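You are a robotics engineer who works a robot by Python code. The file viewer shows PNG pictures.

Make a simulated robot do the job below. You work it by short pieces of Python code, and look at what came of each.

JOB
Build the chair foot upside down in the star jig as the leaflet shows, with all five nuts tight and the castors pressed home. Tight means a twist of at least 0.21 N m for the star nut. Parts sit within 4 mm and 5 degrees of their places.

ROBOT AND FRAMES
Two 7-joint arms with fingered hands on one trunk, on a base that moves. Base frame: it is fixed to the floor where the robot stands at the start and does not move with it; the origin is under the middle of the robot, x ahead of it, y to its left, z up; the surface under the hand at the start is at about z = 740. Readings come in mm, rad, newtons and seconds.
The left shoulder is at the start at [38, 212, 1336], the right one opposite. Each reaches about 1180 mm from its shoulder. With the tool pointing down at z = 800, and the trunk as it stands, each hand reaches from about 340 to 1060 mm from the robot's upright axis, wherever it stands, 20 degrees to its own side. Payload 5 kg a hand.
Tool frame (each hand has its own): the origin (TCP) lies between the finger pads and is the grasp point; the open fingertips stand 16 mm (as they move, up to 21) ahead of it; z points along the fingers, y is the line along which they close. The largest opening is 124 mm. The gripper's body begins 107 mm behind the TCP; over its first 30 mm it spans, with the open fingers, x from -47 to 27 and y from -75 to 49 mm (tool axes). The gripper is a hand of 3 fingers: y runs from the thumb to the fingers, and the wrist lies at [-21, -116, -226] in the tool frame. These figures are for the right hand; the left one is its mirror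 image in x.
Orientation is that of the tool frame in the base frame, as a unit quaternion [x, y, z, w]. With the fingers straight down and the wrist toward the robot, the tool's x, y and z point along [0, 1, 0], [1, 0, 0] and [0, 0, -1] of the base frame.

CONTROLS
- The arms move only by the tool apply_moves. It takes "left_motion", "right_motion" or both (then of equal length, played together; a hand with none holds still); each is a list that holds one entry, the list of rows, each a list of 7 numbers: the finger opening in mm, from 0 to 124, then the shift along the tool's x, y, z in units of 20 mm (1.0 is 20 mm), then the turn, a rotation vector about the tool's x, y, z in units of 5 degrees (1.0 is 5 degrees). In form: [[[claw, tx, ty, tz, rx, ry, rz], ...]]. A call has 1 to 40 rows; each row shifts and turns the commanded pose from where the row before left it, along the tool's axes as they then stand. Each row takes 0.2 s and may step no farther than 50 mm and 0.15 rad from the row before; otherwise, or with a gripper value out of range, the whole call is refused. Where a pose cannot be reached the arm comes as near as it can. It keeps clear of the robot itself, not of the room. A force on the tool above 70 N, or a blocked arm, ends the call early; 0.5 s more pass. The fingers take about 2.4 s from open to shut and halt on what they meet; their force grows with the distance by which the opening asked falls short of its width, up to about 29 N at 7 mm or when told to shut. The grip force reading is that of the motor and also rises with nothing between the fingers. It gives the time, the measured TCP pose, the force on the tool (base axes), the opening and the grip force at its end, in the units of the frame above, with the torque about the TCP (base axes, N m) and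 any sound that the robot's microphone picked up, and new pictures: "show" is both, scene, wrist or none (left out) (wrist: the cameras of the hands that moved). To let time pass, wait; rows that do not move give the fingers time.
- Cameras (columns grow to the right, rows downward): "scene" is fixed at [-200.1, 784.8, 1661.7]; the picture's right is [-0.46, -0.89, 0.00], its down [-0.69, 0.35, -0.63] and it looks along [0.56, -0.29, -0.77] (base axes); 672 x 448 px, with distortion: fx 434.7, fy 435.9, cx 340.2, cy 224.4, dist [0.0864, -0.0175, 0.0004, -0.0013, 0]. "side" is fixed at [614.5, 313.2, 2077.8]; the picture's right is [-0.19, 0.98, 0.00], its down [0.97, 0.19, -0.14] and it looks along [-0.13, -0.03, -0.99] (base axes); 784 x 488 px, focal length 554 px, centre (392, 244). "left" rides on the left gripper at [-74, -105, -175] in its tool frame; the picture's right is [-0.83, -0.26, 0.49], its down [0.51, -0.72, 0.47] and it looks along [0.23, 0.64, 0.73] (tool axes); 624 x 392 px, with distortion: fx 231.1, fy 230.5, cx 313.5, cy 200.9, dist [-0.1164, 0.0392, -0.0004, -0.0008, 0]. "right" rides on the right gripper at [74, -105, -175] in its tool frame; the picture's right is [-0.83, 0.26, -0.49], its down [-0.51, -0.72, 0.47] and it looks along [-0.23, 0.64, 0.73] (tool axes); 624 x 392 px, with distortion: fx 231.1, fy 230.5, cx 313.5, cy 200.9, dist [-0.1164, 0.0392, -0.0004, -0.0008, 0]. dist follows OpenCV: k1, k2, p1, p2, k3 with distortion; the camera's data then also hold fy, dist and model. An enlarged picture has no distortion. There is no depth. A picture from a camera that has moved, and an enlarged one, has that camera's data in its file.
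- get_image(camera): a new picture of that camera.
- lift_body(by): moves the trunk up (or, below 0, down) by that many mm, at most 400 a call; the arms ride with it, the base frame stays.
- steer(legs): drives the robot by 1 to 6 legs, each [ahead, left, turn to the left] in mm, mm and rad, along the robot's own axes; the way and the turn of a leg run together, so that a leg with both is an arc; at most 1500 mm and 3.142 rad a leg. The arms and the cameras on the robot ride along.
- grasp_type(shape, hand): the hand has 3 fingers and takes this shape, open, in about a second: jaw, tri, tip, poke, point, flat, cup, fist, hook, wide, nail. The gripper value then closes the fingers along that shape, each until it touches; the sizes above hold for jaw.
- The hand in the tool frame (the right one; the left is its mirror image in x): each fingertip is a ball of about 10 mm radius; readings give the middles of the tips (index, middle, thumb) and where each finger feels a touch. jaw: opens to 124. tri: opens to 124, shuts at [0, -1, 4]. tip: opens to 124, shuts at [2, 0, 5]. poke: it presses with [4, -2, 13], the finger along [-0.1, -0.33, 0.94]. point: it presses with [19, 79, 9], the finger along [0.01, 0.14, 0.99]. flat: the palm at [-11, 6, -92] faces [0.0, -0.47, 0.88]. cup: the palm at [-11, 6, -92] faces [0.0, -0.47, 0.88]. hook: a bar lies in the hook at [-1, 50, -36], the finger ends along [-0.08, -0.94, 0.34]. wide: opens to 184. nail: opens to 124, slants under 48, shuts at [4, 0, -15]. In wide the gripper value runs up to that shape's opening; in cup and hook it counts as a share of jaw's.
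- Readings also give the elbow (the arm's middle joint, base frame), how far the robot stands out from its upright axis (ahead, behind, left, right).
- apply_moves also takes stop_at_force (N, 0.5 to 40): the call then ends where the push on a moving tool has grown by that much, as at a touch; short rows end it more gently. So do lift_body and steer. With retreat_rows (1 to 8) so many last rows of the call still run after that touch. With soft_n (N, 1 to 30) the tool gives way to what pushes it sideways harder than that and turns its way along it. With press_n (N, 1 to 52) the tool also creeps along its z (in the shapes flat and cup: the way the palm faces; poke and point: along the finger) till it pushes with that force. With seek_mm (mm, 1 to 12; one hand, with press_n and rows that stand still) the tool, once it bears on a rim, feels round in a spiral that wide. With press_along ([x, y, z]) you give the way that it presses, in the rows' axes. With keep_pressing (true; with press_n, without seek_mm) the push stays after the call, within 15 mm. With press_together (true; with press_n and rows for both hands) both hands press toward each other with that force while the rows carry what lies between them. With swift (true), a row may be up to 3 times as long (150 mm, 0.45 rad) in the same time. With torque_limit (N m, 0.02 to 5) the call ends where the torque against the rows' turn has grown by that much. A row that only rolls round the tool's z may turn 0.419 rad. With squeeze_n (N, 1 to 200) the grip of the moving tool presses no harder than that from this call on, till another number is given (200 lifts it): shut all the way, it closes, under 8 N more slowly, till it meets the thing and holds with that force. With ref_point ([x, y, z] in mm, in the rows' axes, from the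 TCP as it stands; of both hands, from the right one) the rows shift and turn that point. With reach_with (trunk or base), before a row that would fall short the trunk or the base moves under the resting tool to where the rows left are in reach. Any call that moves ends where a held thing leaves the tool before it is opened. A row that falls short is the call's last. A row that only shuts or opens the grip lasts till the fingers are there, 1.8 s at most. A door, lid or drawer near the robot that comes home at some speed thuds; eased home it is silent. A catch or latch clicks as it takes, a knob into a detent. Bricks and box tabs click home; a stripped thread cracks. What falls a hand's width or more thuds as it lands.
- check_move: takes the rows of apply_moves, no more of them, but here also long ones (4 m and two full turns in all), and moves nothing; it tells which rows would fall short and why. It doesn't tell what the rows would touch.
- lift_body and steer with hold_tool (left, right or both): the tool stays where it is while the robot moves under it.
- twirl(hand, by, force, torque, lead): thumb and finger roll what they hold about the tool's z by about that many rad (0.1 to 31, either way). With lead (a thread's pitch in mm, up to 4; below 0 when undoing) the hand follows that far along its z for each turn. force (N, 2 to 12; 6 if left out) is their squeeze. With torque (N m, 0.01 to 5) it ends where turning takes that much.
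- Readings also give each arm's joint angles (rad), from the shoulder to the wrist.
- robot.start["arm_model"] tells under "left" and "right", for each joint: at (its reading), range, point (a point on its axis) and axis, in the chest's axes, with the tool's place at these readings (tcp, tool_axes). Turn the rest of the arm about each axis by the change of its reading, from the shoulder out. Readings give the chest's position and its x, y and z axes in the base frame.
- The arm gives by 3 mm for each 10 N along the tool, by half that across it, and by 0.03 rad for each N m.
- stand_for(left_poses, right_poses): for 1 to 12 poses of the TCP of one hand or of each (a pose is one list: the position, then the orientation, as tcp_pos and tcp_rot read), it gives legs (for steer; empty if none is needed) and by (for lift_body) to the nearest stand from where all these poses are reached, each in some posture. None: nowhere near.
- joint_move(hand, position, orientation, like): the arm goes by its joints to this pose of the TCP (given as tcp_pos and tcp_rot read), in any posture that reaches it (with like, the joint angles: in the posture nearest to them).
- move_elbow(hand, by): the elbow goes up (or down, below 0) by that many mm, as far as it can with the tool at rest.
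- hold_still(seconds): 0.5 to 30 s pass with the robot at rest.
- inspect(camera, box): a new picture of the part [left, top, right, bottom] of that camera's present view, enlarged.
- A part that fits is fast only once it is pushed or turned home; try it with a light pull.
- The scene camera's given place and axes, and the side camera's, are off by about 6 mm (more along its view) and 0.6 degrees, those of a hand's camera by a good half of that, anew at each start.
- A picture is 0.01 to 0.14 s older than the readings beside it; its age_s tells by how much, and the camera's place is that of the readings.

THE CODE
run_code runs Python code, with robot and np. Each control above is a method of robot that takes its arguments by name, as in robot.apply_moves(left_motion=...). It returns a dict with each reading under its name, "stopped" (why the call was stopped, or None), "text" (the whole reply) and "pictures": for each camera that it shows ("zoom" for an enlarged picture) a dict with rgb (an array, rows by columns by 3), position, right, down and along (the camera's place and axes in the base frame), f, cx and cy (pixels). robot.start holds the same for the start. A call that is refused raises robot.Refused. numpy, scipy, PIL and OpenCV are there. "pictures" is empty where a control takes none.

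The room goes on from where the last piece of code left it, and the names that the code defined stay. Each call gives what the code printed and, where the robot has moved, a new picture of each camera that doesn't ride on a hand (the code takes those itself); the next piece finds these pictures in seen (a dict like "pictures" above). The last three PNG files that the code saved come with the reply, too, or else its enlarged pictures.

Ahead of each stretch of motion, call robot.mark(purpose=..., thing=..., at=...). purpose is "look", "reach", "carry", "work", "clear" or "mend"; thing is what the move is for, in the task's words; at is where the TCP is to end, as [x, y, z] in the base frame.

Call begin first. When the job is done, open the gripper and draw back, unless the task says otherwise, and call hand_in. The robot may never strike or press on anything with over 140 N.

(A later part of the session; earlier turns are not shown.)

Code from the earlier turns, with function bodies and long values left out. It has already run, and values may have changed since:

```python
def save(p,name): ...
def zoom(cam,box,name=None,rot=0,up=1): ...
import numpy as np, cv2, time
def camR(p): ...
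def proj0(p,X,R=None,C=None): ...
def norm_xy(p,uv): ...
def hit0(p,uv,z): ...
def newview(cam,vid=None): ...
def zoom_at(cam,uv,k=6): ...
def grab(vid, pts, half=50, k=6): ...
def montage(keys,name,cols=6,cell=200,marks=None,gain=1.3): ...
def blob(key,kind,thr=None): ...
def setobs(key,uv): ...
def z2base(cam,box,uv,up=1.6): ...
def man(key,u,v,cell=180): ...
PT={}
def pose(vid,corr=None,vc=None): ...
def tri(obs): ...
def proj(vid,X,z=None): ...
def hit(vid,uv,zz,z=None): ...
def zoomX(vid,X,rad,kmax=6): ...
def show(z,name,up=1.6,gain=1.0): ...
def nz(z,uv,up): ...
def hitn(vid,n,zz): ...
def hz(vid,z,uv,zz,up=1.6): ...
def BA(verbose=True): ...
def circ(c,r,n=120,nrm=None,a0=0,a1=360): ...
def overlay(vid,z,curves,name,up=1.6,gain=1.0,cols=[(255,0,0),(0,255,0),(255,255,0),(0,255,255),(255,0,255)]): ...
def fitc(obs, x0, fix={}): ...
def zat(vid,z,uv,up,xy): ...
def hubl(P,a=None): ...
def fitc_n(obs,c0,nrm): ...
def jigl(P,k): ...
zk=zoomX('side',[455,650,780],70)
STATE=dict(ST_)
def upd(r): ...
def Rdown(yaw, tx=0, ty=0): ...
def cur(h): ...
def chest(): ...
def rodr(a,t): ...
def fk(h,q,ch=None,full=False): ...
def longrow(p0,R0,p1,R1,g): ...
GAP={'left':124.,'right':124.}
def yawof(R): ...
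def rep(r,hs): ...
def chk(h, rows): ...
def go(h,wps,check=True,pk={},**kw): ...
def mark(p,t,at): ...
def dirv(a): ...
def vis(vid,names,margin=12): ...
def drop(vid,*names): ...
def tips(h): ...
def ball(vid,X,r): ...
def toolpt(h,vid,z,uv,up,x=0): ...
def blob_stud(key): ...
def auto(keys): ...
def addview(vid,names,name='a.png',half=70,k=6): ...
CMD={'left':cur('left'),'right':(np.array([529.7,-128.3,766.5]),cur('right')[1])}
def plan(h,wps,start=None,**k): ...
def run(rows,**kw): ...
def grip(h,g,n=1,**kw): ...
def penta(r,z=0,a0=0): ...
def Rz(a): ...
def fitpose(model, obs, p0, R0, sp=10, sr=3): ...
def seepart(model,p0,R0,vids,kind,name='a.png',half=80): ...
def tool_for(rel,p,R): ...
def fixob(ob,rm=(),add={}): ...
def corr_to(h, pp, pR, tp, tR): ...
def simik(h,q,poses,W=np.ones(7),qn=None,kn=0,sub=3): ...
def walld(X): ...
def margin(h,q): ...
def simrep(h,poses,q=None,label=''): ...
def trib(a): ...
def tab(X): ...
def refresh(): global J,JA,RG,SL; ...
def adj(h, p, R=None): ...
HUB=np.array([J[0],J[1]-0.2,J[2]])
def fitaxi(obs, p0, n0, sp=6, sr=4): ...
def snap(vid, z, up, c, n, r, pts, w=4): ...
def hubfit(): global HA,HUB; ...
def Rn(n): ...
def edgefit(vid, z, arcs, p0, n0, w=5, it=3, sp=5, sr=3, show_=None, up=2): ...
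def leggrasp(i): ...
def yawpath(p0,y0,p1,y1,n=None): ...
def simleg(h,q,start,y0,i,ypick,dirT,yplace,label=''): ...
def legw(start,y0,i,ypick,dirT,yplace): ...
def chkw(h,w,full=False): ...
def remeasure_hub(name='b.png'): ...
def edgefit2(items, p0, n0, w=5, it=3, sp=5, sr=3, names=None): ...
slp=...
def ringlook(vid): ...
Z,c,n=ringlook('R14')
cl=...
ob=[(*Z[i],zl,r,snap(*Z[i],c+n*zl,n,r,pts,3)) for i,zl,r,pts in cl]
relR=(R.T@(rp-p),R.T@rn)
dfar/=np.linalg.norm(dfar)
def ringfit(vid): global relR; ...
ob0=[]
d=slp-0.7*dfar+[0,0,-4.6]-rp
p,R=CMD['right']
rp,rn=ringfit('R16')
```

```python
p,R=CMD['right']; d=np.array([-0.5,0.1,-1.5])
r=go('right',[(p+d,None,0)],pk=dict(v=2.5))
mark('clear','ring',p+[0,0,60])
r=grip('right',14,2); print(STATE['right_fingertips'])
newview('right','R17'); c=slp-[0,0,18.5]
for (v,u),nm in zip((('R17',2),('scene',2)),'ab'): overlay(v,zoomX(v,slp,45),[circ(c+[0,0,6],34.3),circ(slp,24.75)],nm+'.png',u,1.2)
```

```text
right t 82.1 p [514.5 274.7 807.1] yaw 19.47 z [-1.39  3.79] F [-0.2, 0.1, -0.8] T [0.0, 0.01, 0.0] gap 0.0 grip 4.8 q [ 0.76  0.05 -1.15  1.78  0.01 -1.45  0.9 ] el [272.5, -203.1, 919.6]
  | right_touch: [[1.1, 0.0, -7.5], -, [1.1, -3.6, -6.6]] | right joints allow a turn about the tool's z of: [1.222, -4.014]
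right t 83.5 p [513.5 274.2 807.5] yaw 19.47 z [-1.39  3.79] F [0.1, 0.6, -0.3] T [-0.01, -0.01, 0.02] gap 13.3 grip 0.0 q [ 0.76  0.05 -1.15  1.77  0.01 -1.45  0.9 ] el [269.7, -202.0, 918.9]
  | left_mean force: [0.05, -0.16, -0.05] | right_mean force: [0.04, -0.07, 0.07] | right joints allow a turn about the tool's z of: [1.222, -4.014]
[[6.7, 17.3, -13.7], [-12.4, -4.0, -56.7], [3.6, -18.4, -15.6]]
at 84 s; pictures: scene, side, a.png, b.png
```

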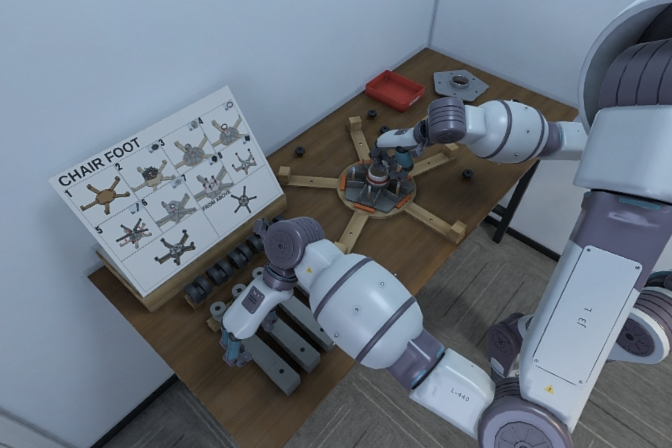

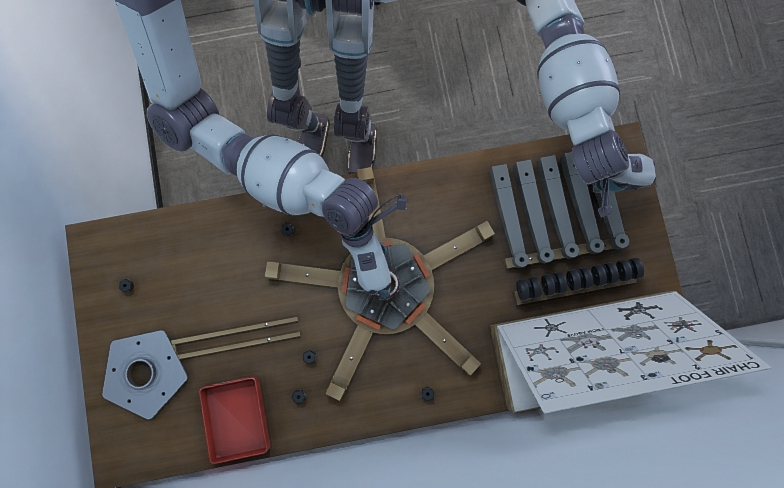

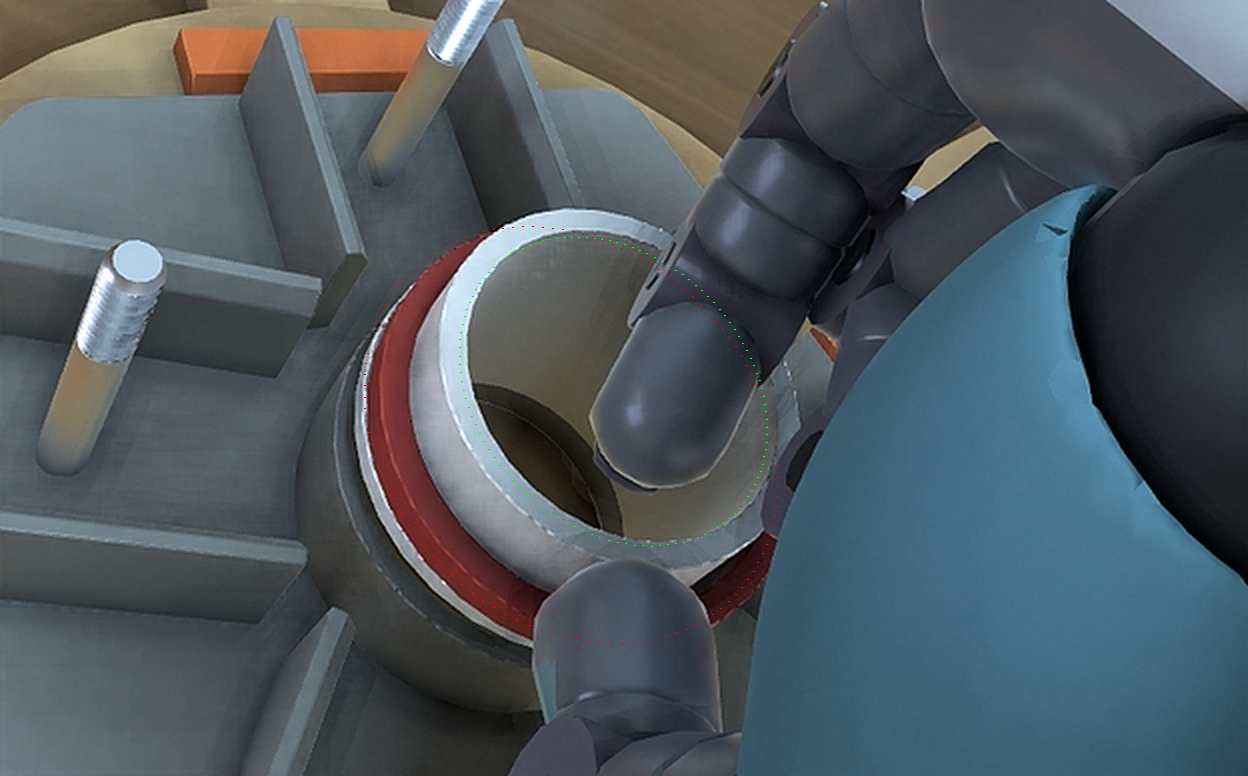

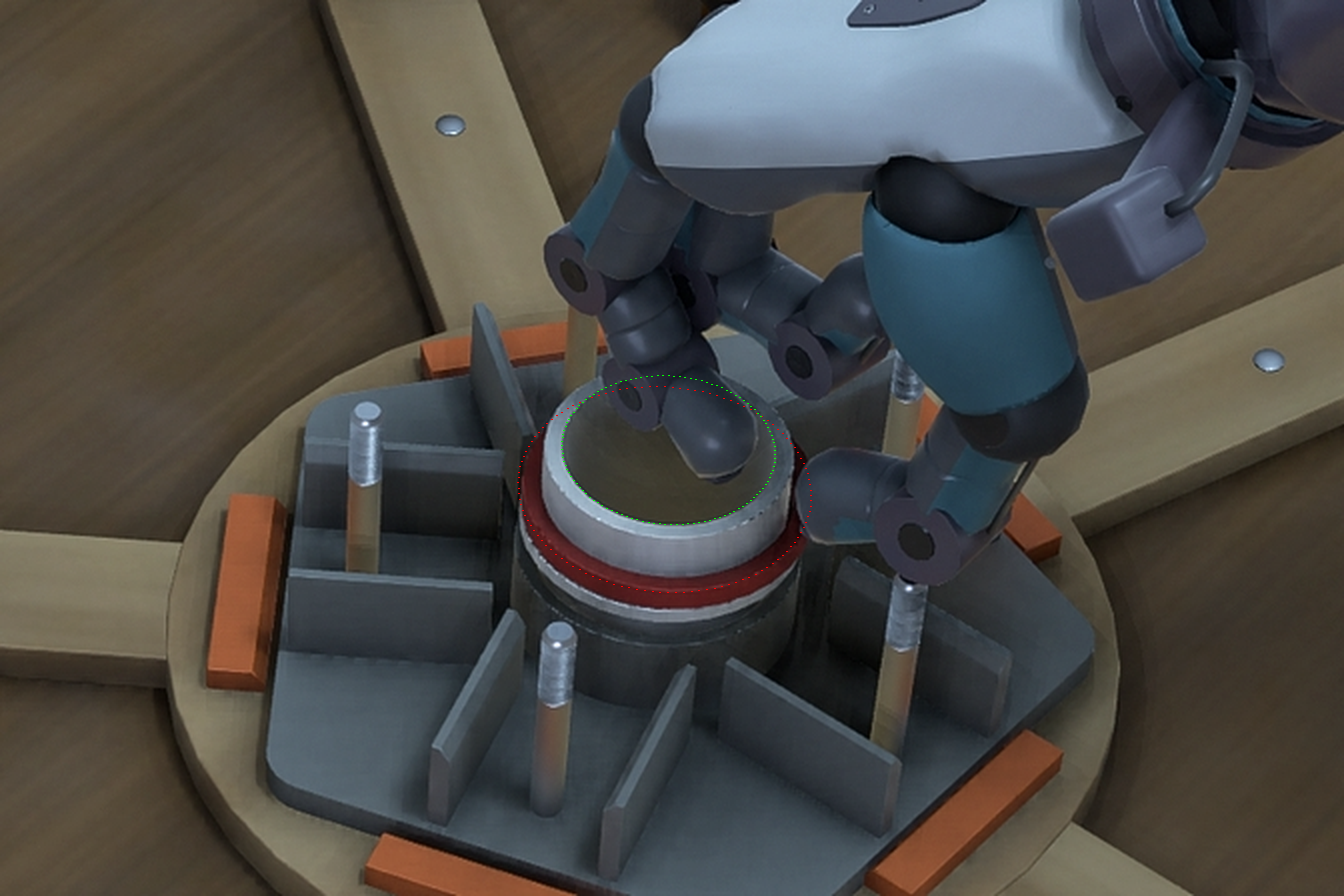

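```python
Hh=np.array([PT['h%d'%i] for i in range(5)]); CC=Hh.mean(0); u,s,vt=np.linalg.svd(Hh-CC); CN=vt[2]*np.sign(vt[2][2]); CA=np.mean(np.degrees(np.arctan2(*(Hh-CC)[:,1::-1].T))%72); print(CC,CN,CA)
p,R=CMD['right']
for y in (29.5,15,-7,-42.5):
    _,P=plan('right',[(p+[0,0,70],None,None),(CC+[0,0,130],Rdown(y),None),(CC+[0,0,15],None,None,0),(CC+[0,0,130],None,None),(HUB+[0,0,130],Rdown(y-1.5 if y>-30 else y+70.5),None),(HUB+[0,0,65],None,None)]); simrep('right',P,label='cover %d'%y)
newview('left','L6'); p,R=cur('left')
addview('L6',['t1','t2','t3','t4','l2','l3','l4','k2','k1','t0','s2'],'a.png',half=90)
z6=zoomX('L6',p-[0,0,30],110); show(z6,'b.png',2,1.3)
z6s=zoomX('scene',p-[0,0,20],90); show(z6s,'c.png',2,1.3)
```

```text
[ 843.27 -226.38  750.28] [ 0.01 -0.07  1.  ] 58.948996470817875
cover 29 side wall: elbow 166 wrist 165; back wall wrist 376; elbow zmin 919; joint margin 0.42 (j2); err 0.0 end q [ 0.85  0.03 -1.17  1.71  0.1  -1.41  0.77] elbow [ 306. -190.  938.]
cover 15 side wall: elbow 179 wrist 194; back wall wrist 382; elbow zmin 919; joint margin 0.37 (j6); err 0.0 end q [ 0.82 -0.03 -1.17  1.69 -0.05 -1.54  0.97] elbow [ 293. -164.  932.]
cover -7 side wall: elbow 208 wrist 238; back wall wrist 376; elbow zmin 919; joint margin 0.17 (j6); err 0.0 end q [ 0.79 -0.13 -1.16  1.61 -0.22 -1.74  1.25] elbow [ 278. -118.  930.]
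cover -42 side wall: elbow 268 wrist 297; back wall wrist 335; elbow zmin 919; joint margin 0.34 (j6); err 0.0 end q [ 0.83  0.02 -1.16  1.71  0.09 -1.41  0.75] elbow [ 301. -188.  935.]
at 84 s; pictures: a.png, b.png, c.png
```

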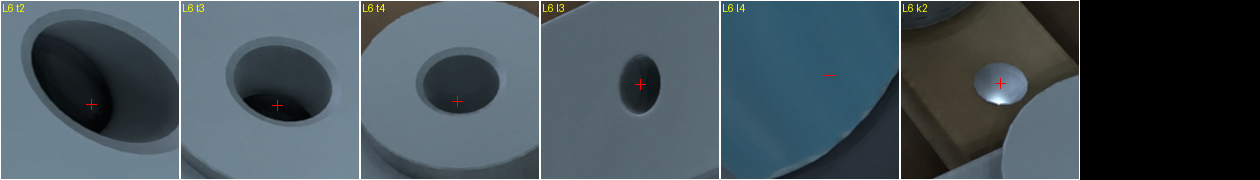

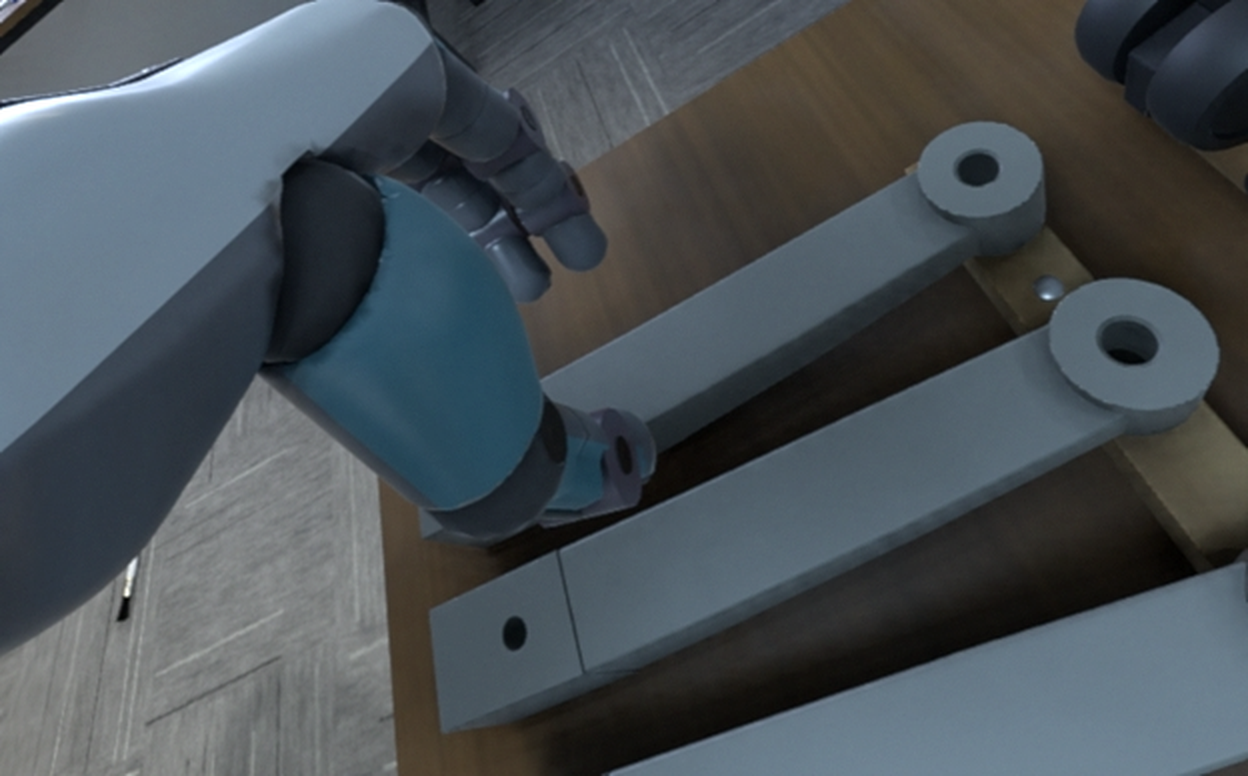

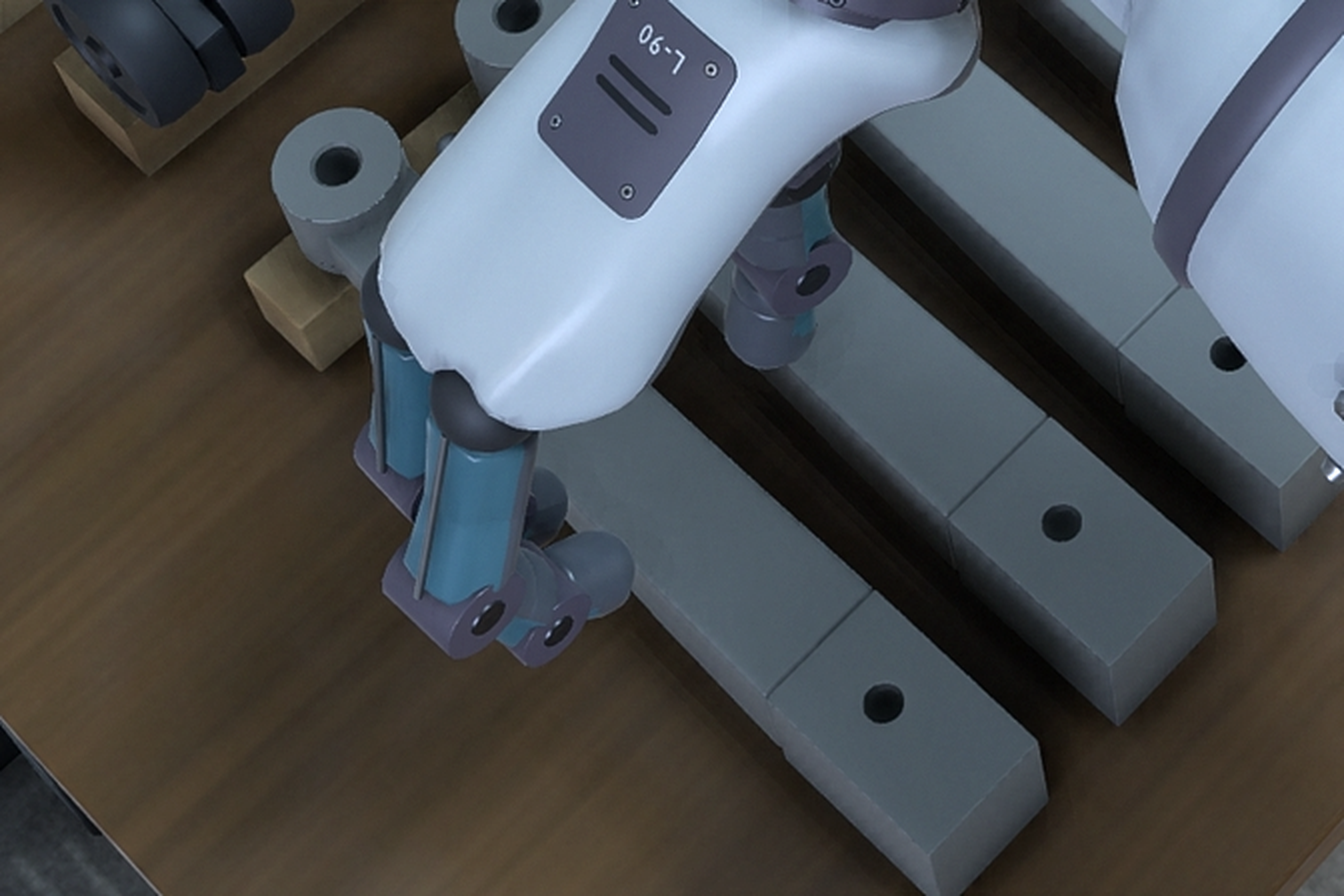

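```python
drop('L6','t2','l4'); man(('L6','t3'),102,83); man(('L6','t4'),101,83)
BA(verbose=['l4','t4','l0','t0']); refresh(); LEGS=[(PT['l%d'%i].copy(),PT['t%d'%i].copy()) for i in range(5)]
def legl(i,P):
    a,b=LEGS[i]; e=(b-a)*[1,1,0]; e/=np.linalg.norm(e); return np.array([(P-a)@e,(P-a)@np.cross([0,0,1],e),P[2]])
for uv in [(1040,742),(931,848),(873,589),(768,694)]: print(legl(4,hz('scene',z6s,uv,LEGS[4][0][2],2)))
for zz in (786,788,790,792): print(zz,legl(3,hz('L6',z6,(1047,326),zz,2)),legl(3,hz('L6',z6,(1112,415),zz,2)),legl(4,hz('L6',z6,(912,176),zz,2)),legl(4,hz('L6',z6,(965,229),zz,2)), legl(0,hz('side',zk,(473,139),zz)),legl(0,hz('side',zk,(370,170),zz)))
print('thumb knuckle',toolpt('left','scene',z6s,(813,280),2,13),toolpt('left','L6',z6,(622,456),2,-13))
print('middle DIP',toolpt('left','scene',z6s,(559,631),2,26),'PIP',toolpt('left','scene',z6s,(489,618),2,27)); print(STATE['left_fingertips'])
```

```text
rms mm 0.075 cost 53.7 n 123
worst [(('scene', 'u1'), [0.1, -0.3]), (('scene', 'u0'), [0.3, -0.2]), (('scene', 'n2'), [0.0, 0.3]), (('R0', 'u4'), [-0.2, -0.0])]
scene [-3.23 -0.64 -5.87 -4.41  1.   -2.65]
side [-4.05  7.77  4.42 -0.78 -1.85  3.17]
left [ 5.53 -4.06 -2.78  1.69 -4.03 -5.59]
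right [ 1.   -1.45  3.58 -0.29  0.2  11.31]
L0 [-0.02 -0.46 -0.16  0.13  0.02  0.17]
L1 [ 1.18  1.25 -0.92  0.33 -0.39 -0.07]
L2 [ 0.09 -0.64  0.06 -0.19  0.13 -0.07]
L6 [-0.48 -0.72  0.63 -0.21  0.11 -0.06]
R0 [ 0.19 -1.37 -0.11 -0.55  0.09  0.42]
R1 [-0.18 -0.06 -0.88 -0.03  0.3  -0.59]
R2 [ 0.32  1.08  0.82  0.57 -0.56  0.55]
R3 [ 0.48 -0.04  0.57 -0.05 -0.1  -0.26]
R5 [-0.66  0.18  0.1   0.06  0.29 -0.05]
l0 [236.32 519.04 779.87] [0.5  0.49 0.76]
l4 [148.72 742.82 779.86] [0.55 0.48 0.76]
t0 [422.69 591.95 797.11] [0.49 0.43 0.68]
t4 [335.21 815.6  797.12] [0.56 0.47 0.69]
[537.36 293.02 751.51] 57.361682588932595 [784.03 340.98 792.01  24.81] [ 573.12 -397.87  746.86   34.28]
[-34.36 -18.36 779.86]
[-33.03  16.05 779.86]
[ 22.33 -17.87 779.86]
[ 22.13  16.62 779.86]
786 [189.5   14.53 786.  ] [188.38 -10.98 786.  ] [185.82  14.49 786.  ] [188.54 -10.09 786.  ] [186.29  14.58 786.  ] [189.11 -11.89 786.  ]
788 [189.16  13.97 788.  ] [188.04 -11.31 788.  ] [185.5   13.39 788.  ] [188.2  -10.97 788.  ] [186.43  14.04 788.  ] [189.24 -12.38 788.  ]
790 [188.81  13.41 790.  ] [187.71 -11.64 790.  ] [185.19  12.29 790.  ] [187.86 -11.85 790.  ] [186.57  13.51 790.  ] [189.37 -12.87 790.  ]
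792 [188.46  12.85 792.  ] [187.37 -11.97 792.  ] [184.88  11.19 792.  ] [187.52 -12.73 792.  ] [186.7   12.98 792.  ] [189.51 -13.37 792.  ]
thumb knuckle [ 13.   -40.51 -27.65] [-13.   -46.06 -22.49]
middle DIP [26.   51.66 -9.81] PIP [ 27.    64.69 -43.32]
[[-7.2, 33.8, 5.0], [15.4, 34.6, 5.2], [-0.1, -35.3, 2.8]]
at 84 s; pictures: none, as the robot has not moved
```

```python
def leggrasp(i,s=73.): 
    a,b=LEGS[i]; d=np.degrees(np.arctan2(*(b-a)[1::-1])); return np.r_[(a+s*dirv(d))[:2],776.5],d
g,d=leggrasp(4,75); Rg=Rdown(d+90); tg=g+Rg@np.array([0,5.7,0]); print(tg,CMD['left'][0]-cur('left')[0])
p,R=CMD['right']
rr,PR=plan('right',[(p+[0,0,75],Rdown(20),60,50),(CC+[-30,30,140],Rdown(22),110),(CC+[0,0,100],Rdown(22),124)])
rl,PL=plan('left',[(tg+[0,0,27],Rg,44)],v=10)
mark('clear','ring',CC+[0,0,100])
print(chk('right',rr)); simrep('right',PR)
r=run({'left':rl,'right':rr})
r=upd(robot.grasp_type(shape='jaw',hand='right')); GAP['right']=124
print(STATE['left_fingertips']); p,R=cur('left'); print('leg centre in tool',R.T@(g-p))
newview('left','L7'); z=zoomX('L7',p-[0,0,10],70); overlay('L7',z,[np.array([LEGS[4][0]+s*dirv(d)+w*dirv(d+90)+[0,0,h] for s,w,h in [(22,-17.3,0),(187,-12.7,10),(187,12.7,10),(22,17.3,0)]]),np.array([LEGS[3][0]+s*dirv(d)+w*dirv(d+90)+[0,0,h] for s,w,h in [(22,-17.3,0),(187,-12.7,10),(187,12.7,10),(22,17.3,0)]])],'a.png',2,1.3)
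```

```text
[216.51 775.4  776.5 ] [-2.02  2.42  2.  ]
every row is in reach
 side wall: elbow 172 wrist 180; back wall wrist 380; elbow zmin 918; joint margin 0.40 (j6); err 0.0 end q [ 1.01  0.58 -0.71  1.38  0.81 -1.04  0.07] elbow [ 334. -455. 1047.]
left t 88.2 p [217.1 773.9 802.9] yaw 111.09 z [-0.07 -0.25] F [0.4, 0.7, 0.0] T [0.0, -0.01, 0.01] gap 44.9 grip 0.1 q [-0.3   0.53  0.74  1.94  0.12 -1.69  1.48] el [-158.5, 473.7, 985.6]
right t 88.2 p [ 840.3 -225.   850. ] yaw 21.92 z [-0.25  0.03] F [-0.1, -0.4, -0.3] T [0.01, 0.01, -0.02] gap 108.1 grip 0.0 q [ 1.02  0.58 -0.71  1.38  0.81 -1.05  0.08] el [331.6, -456.1, 1044.5]
  | left joints allow a turn about the tool's z of: [1.571, -0.524] | right joints allow a turn about the tool's z of: [2.793, -1.571]
[[-7.6, 31.5, 4.5], [15.4, 31.0, 5.2], [-0.3, -33.1, 2.9]]
leg centre in tool [-0.09 -4.   26.21]
at 89 s; pictures: scene, side, a.png
```

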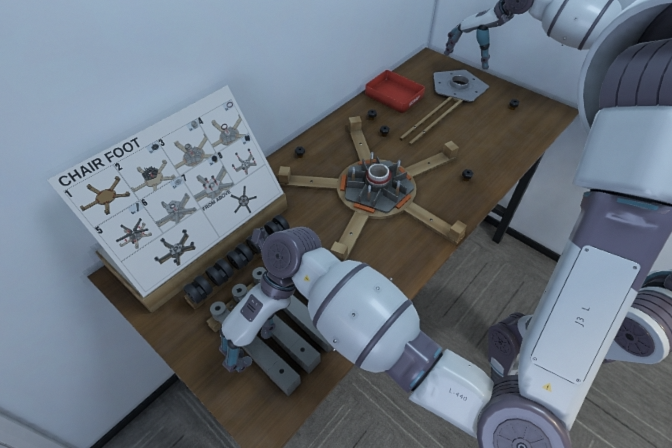

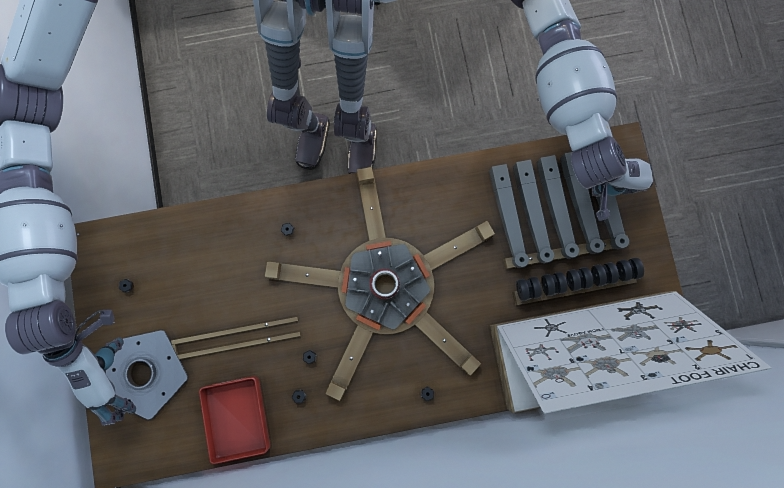

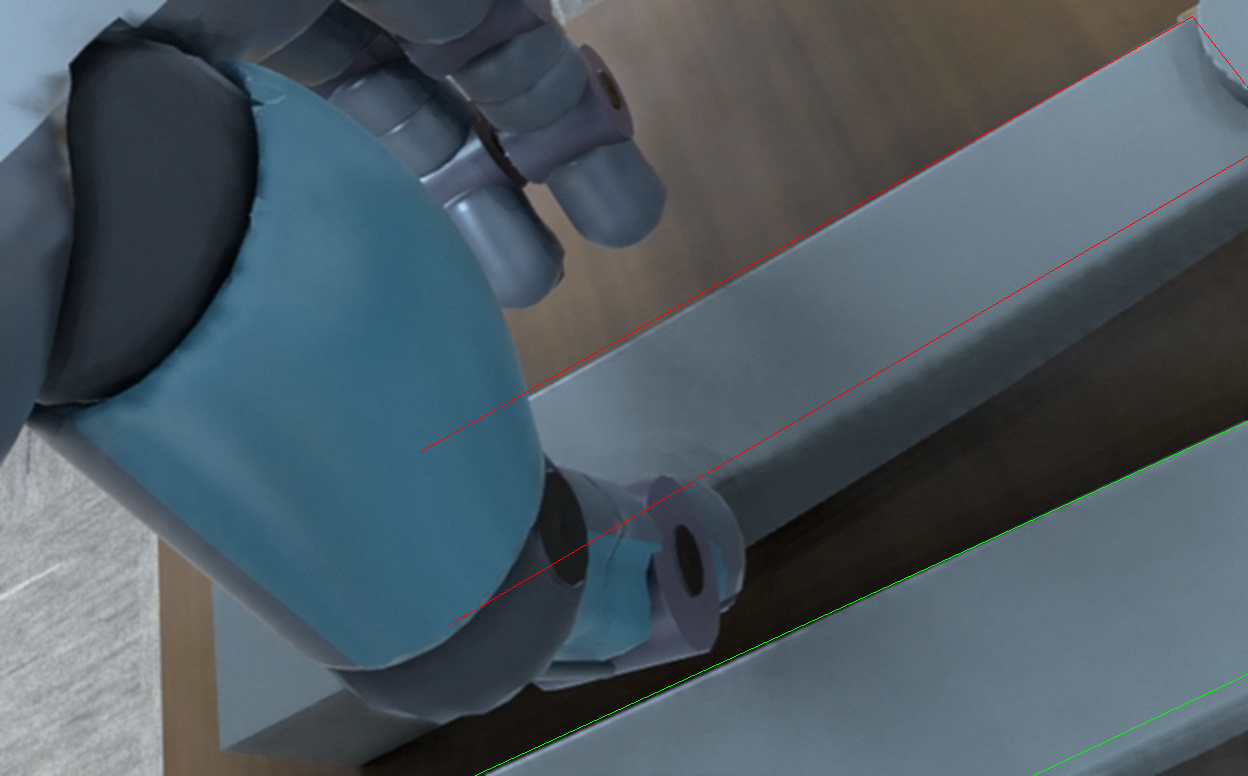

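```python
p,R=CMD['left']; t=p+R@np.array([0,1.9,0])-[0,0,26.4]
mark('reach','leg',t)
r=go('left',[(t+[0,0,17],None,44,4),(t,None,44)],pk=dict(v=8),stop_at_force=5)
if not r['stopped']:
    r=run({'left':[[0,0,-0.1,0,0,0,0],[0,0,0,0,0,0,0]]},squeeze_n=28); print(STATE['left_fingertips'])
newview('left','L8'); p,R=cur('left'); z=zoomX('L8',p-[0,0,10],110); show(z,'a.png',2,1.3)
```

```text
left t 91.1 p [217.2 775.5 775. ] yaw 111.20 z [-0.07 -0.25] F [0.6, -0.9, 0.5] T [-0.01, -0.01, 0.07] gap 45.1 grip 0.0 q [-0.3   0.52  0.72  1.9   0.1  -1.64  1.49] el [-160.4, 470.3, 980.5]
  | left_touch: [-, -, [-0.5, -21.9, 3.4]] | left joints allow a turn about the tool's z of: [1.571, -0.524]
left t 92.0 p [217.7 773.6 775.4] yaw 111.09 z [-0.07 -0.25] F [0.1, 0.6, -0.2] T [0.05, -0.01, -0.03] gap 35.1 grip 0.1 q [-0.29  0.52  0.71  1.9   0.1  -1.65  1.5 ] el [-161.8, 468.9, 981.2]
  | left_touch: [-, [15.1, 13.0, 5.4], -] | left joints allow a turn about the tool's z of: [1.571, -0.524]
[[-8.1, 23.5, 5.4], [14.5, 21.8, 4.7], [-0.3, -33.1, 2.9]]
at 92 s; pictures: scene, side, a.png
```

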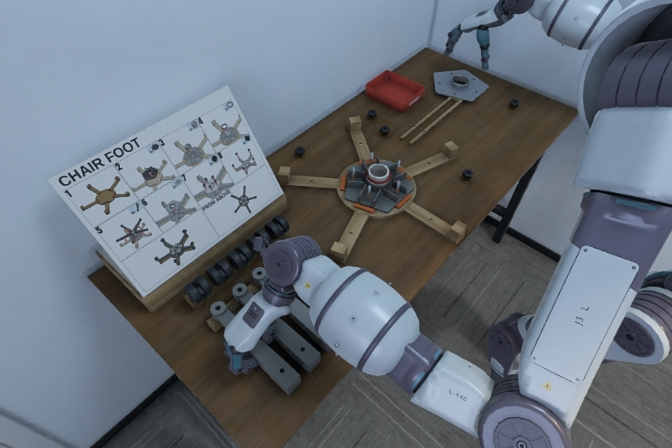

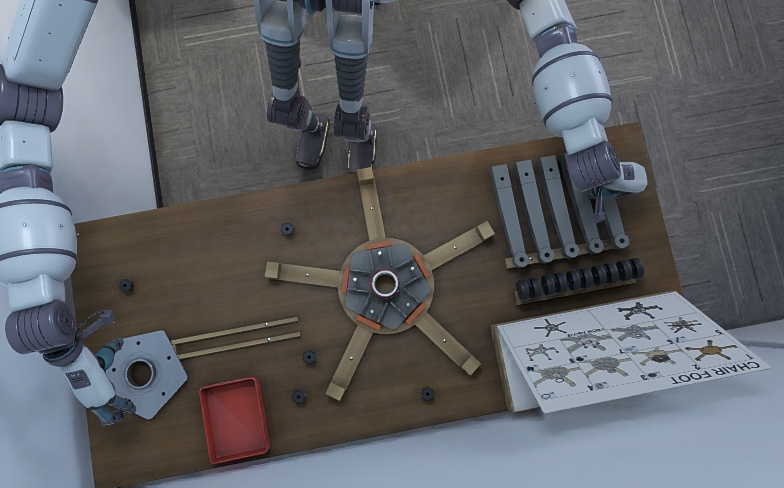

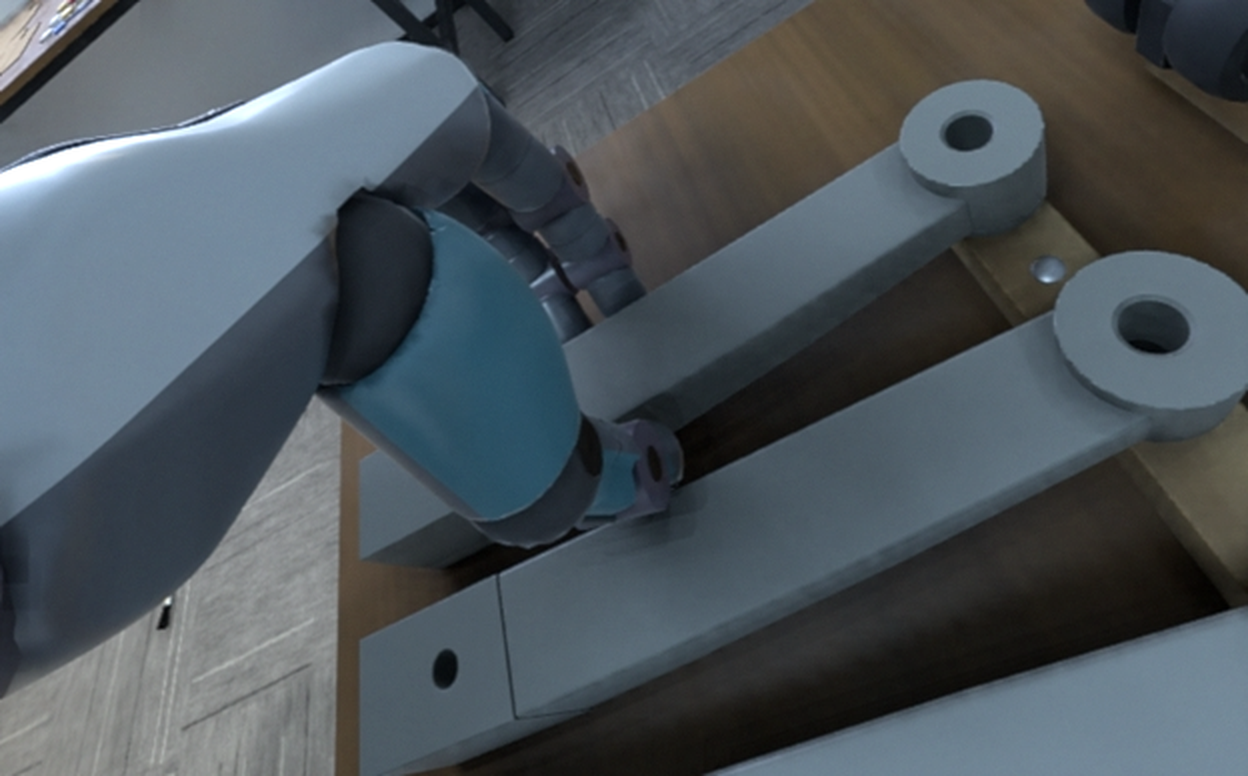

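```python
r=grip('left',0,3); print(STATE['left_fingertips'])
```

```text
left t 93.0 p [217.8 773.4 775.3] yaw 111.20 z [-0.07 -0.25] F [-0.4, 0.0, 0.5] T [-0.01, -0.01, 0.05] gap 26.3 grip 28.4 q [-0.29  0.52  0.71  1.9   0.1  -1.65  1.5 ] el [-161.8, 468.9, 981.2]
  | left_mean force: [-0.29, 0.11, -0.03] | left_touch: [[-8.3, 12.8, 5.2], [14.2, 12.8, 4.7], [0.5, -21.0, 2.9]] | right_mean force: [-0.24, 0.2, -0.18] | left joints allow a turn about the tool's z of: [1.571, -0.524]
[[-9.4, 20.1, 4.9], [14.8, 20.0, 4.7], [-1.4, -29.3, 2.5]]
at 93 s; pictures: scene, side
```

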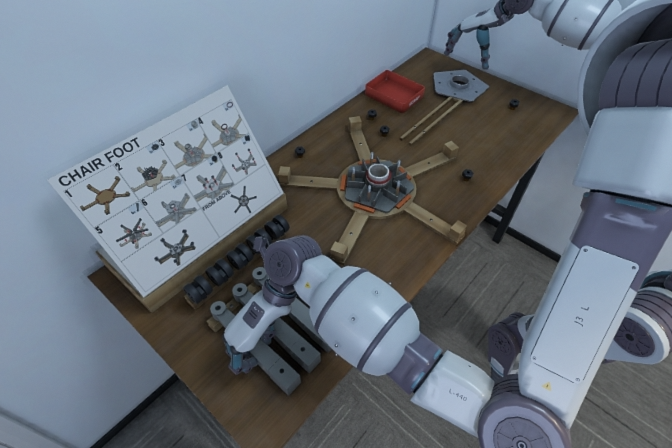

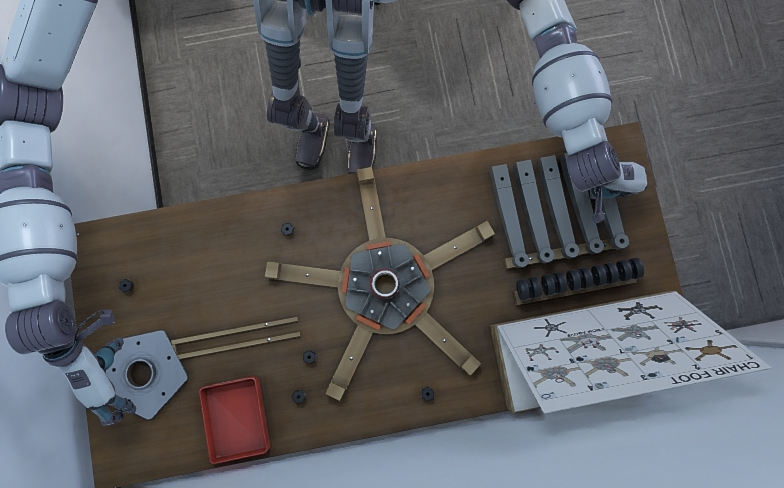

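```python
remeasure_hub('c.png')
def legrel(i):
    p,R=cur('left'); a,b=LEGS[i]; d=np.degrees(np.arctan2(*(b-a)[1::-1])); return (R.T@(a-p),R.T@Rz(d))
def legcarry(rel,dT,y0,y1,zc=895,hover=9,bias=np.zeros(3)):
    tp,tR=tool_for(rel,np.r_[(HUB+70*dirv(dT))[:2],818+40+hover],Rz(dT)); p,R=CMD['left']
    a=np.r_[p[:2],zc]; b=np.r_[tp[:2],zc]; n=int(abs(y1-y0)//70+1)
    w=[(a,None,None,55)]+[(a+(b-a)*k/n+bias*np.sin(np.pi*k/n),Rdown(y0+(y1-y0)*k/n),None,45) for k in range(1,n)]+[(b,tR,None,25),(tp,tR,None)]
    return w,tp,tR
rel=legrel(4); rel=(rel[0]+[0,1.3,0],rel[1]); print(rel[0])
dT=HA+144; w,tp,tR=legcarry(rel,dT,111.2,dT-270)
rl,PL=plan('left',w,v=38,w=0.13); print(len(rl),chk('left',rl)); simrep('left',PL)
o=simik('left',STATE['left_joint angles'],PL); print(np.array([np.r_[x[1][3],x[1][5],x[0]] for x in o[::3]]).round(1))
```

```text
none ('scene', 'v0')
studs [536.48 291.53 818.  ] [70.03 70.05 70.07 69.99 70.07] [57.45 57.44 57.44 57.43 57.45]
hub [536.48 291.53 752.  ] 57.44139491695861 [70.03 70.05 70.07 69.99 70.07]
[75.48 -2.24 -4.35]
29 every row is in reach
 side wall: elbow 1220 wrist 909; back wall wrist 486; elbow zmin 986; joint margin 0.05 (j4); err 0.0 end q [-0.9   1.95  0.41  2.3   1.08 -0.25 -0.  ] elbow [ 227.  651. 1377.]
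[[-161.8  472.7  986.4  238.8  659.7 1015.4   -0.3    0.5    0.7    1.9    0.1   -1.7    1.5]
 [-172.7  494.3 1010.4  233.2  641.4 1110.1   -0.4    0.6    0.8    2.1    0.2   -1.8    1.4]
 [-213.3  486.  1033.   210.9  579.5 1120.5   -0.5    0.6    0.8    2.3    0.3   -1.6    1.2]
 [-242.9  487.1 1061.4  193.7  534.3 1120.5   -0.6    0.6    0.8    2.4    0.4   -1.4    1. ]
 [-254.8  506.2 1095.9  187.6  502.7 1120.5   -0.7    0.6    0.7    2.4    0.5   -1.2    0.8]
 [-241.1  545.6 1134.2  196.8  479.3 1120.5   -0.7    0.7    0.7    2.5    0.6   -1.     0.6]
 [-192.6  600.2 1174.7  223.4  457.9 1120.5   -0.8    0.9    0.6    2.5    0.7   -0.9    0.4]
 [-101.4  656.3 1221.4  266.9  431.5 1120.6   -0.8    1.2    0.5    2.4    0.9   -0.7    0.2]
 [  49.1  690.3 1302.9  324.   394.4 1120.8   -0.7    1.5    0.4    2.4    1.    -0.5    0.1]
 [ 222.9  651.7 1387.   379.   351.3 1101.2   -0.8    1.9    0.4    2.3    1.1   -0.3   -0. ]]
at 93 s; pictures: scene, side, c.png
```

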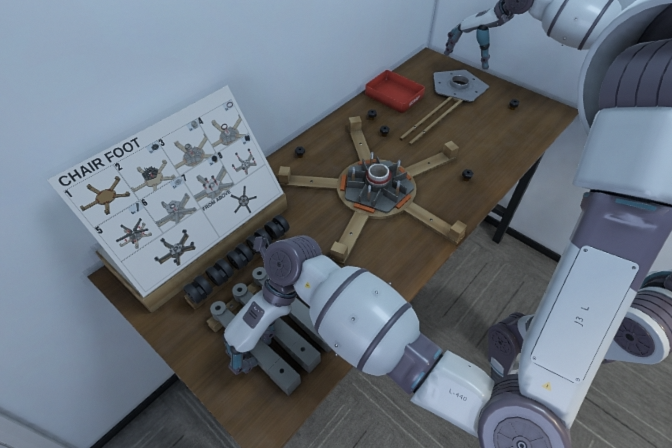

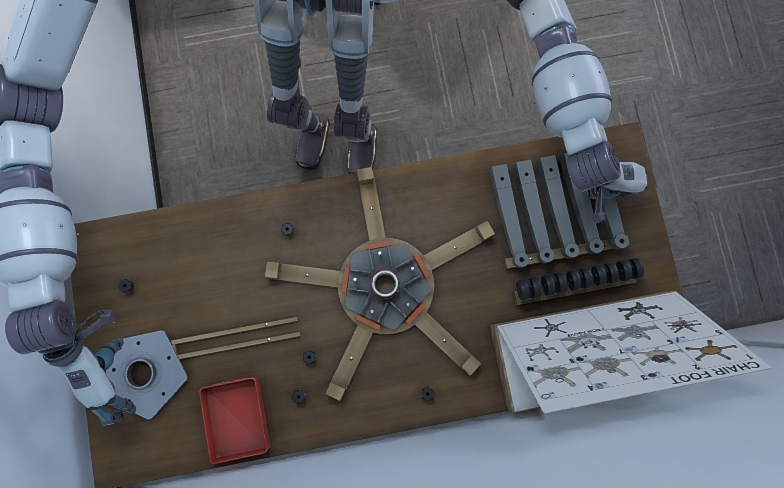

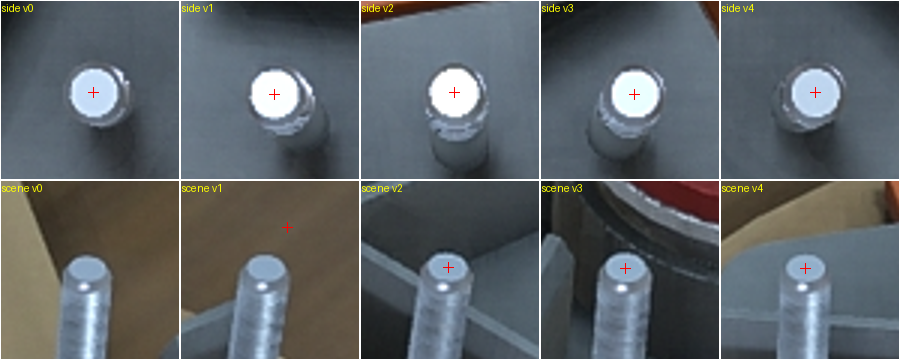

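```python
w,tp,tR=legcarry(rel,dT,111.2,dT-270,bias=np.array([45,25,0]))
rl,PL=plan('left',w,v=38,w=0.13); t=chk('left',rl); print(t); simrep('left',PL)
mark('carry','leg',tp)
if 'every' in t: r=run({'left':rl})
print(STATE['left_fingertips'])
LM={'l':np.array([0,0,0.]),'t':np.array([200,0,17.2])}
def leglines(p,R):
    P=lambda L:p+np.array(L,float)@R.T
    return [P([(22,17.3,0),(-33.5,17.3,0),(-33.5,-17.3,0),(22,-17.3,0),(22,17.3,0),(187,12.7,10)]),P([(22,-17.3,0),(187,-12.7,10)]),circ(p,4.8,40,R[:,2]),circ(p+R@LM['t'],16.5,60,R[:,2])]
def leglook(vid,rel):
    newview('left',vid); p,R=cur('left'); lp,lR=p+R@rel[0],R@rel[1]; Z={}
    Z[vid]=zoomX(vid,lp+lR@[100,0,0],120); overlay(vid,Z[vid],leglines(lp,lR),'a.png',2,1.2)
    Z['side']=zoomX('side',lp+lR@[70,0,0],130); overlay('side',Z['side'],leglines(lp,lR),'b.png',1.6,1.2)
    Z['scene']=zoomX('scene',lp+lR@[60,0,-20],130); overlay('scene',Z['scene'],leglines(lp,lR),'c.png',1.8,1.2)
    return lp,lR,Z
lp,lR,Z=leglook('L9',rel)
```

```text
every row is in reach
 side wall: elbow 1220 wrist 909; back wall wrist 486; elbow zmin 986; joint margin 0.13 (j4); err 0.0 end q [-0.87  1.98  0.37  2.3   1.03 -0.23  0.06] elbow [ 236.  646. 1386.]
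left t 99.3 p [404.2 235.6 864.1] yaw -68.68 z [-0.31  0.41] F [1.3, 0.3, -1.9] T [0.01, 0.0, -0.01] gap 25.4 grip 28.4 q [-0.89  1.97  0.4   2.29  1.09 -0.25  0.01] el [234.0, 648.8, 1383.5]
  | left_touch: [[-10.5, 12.5, 5.4], [14.8, 12.9, 4.8], [-1.1, -20.7, 2.8]] | left joints allow a turn about the tool's z of: [0.175, -1.222]
[[-9.4, 20.1, 4.9], [14.8, 20.0, 4.7], [-1.4, -29.3, 2.5]]
at 99 s; pictures: scene, side, a.png, b.png, c.png
```

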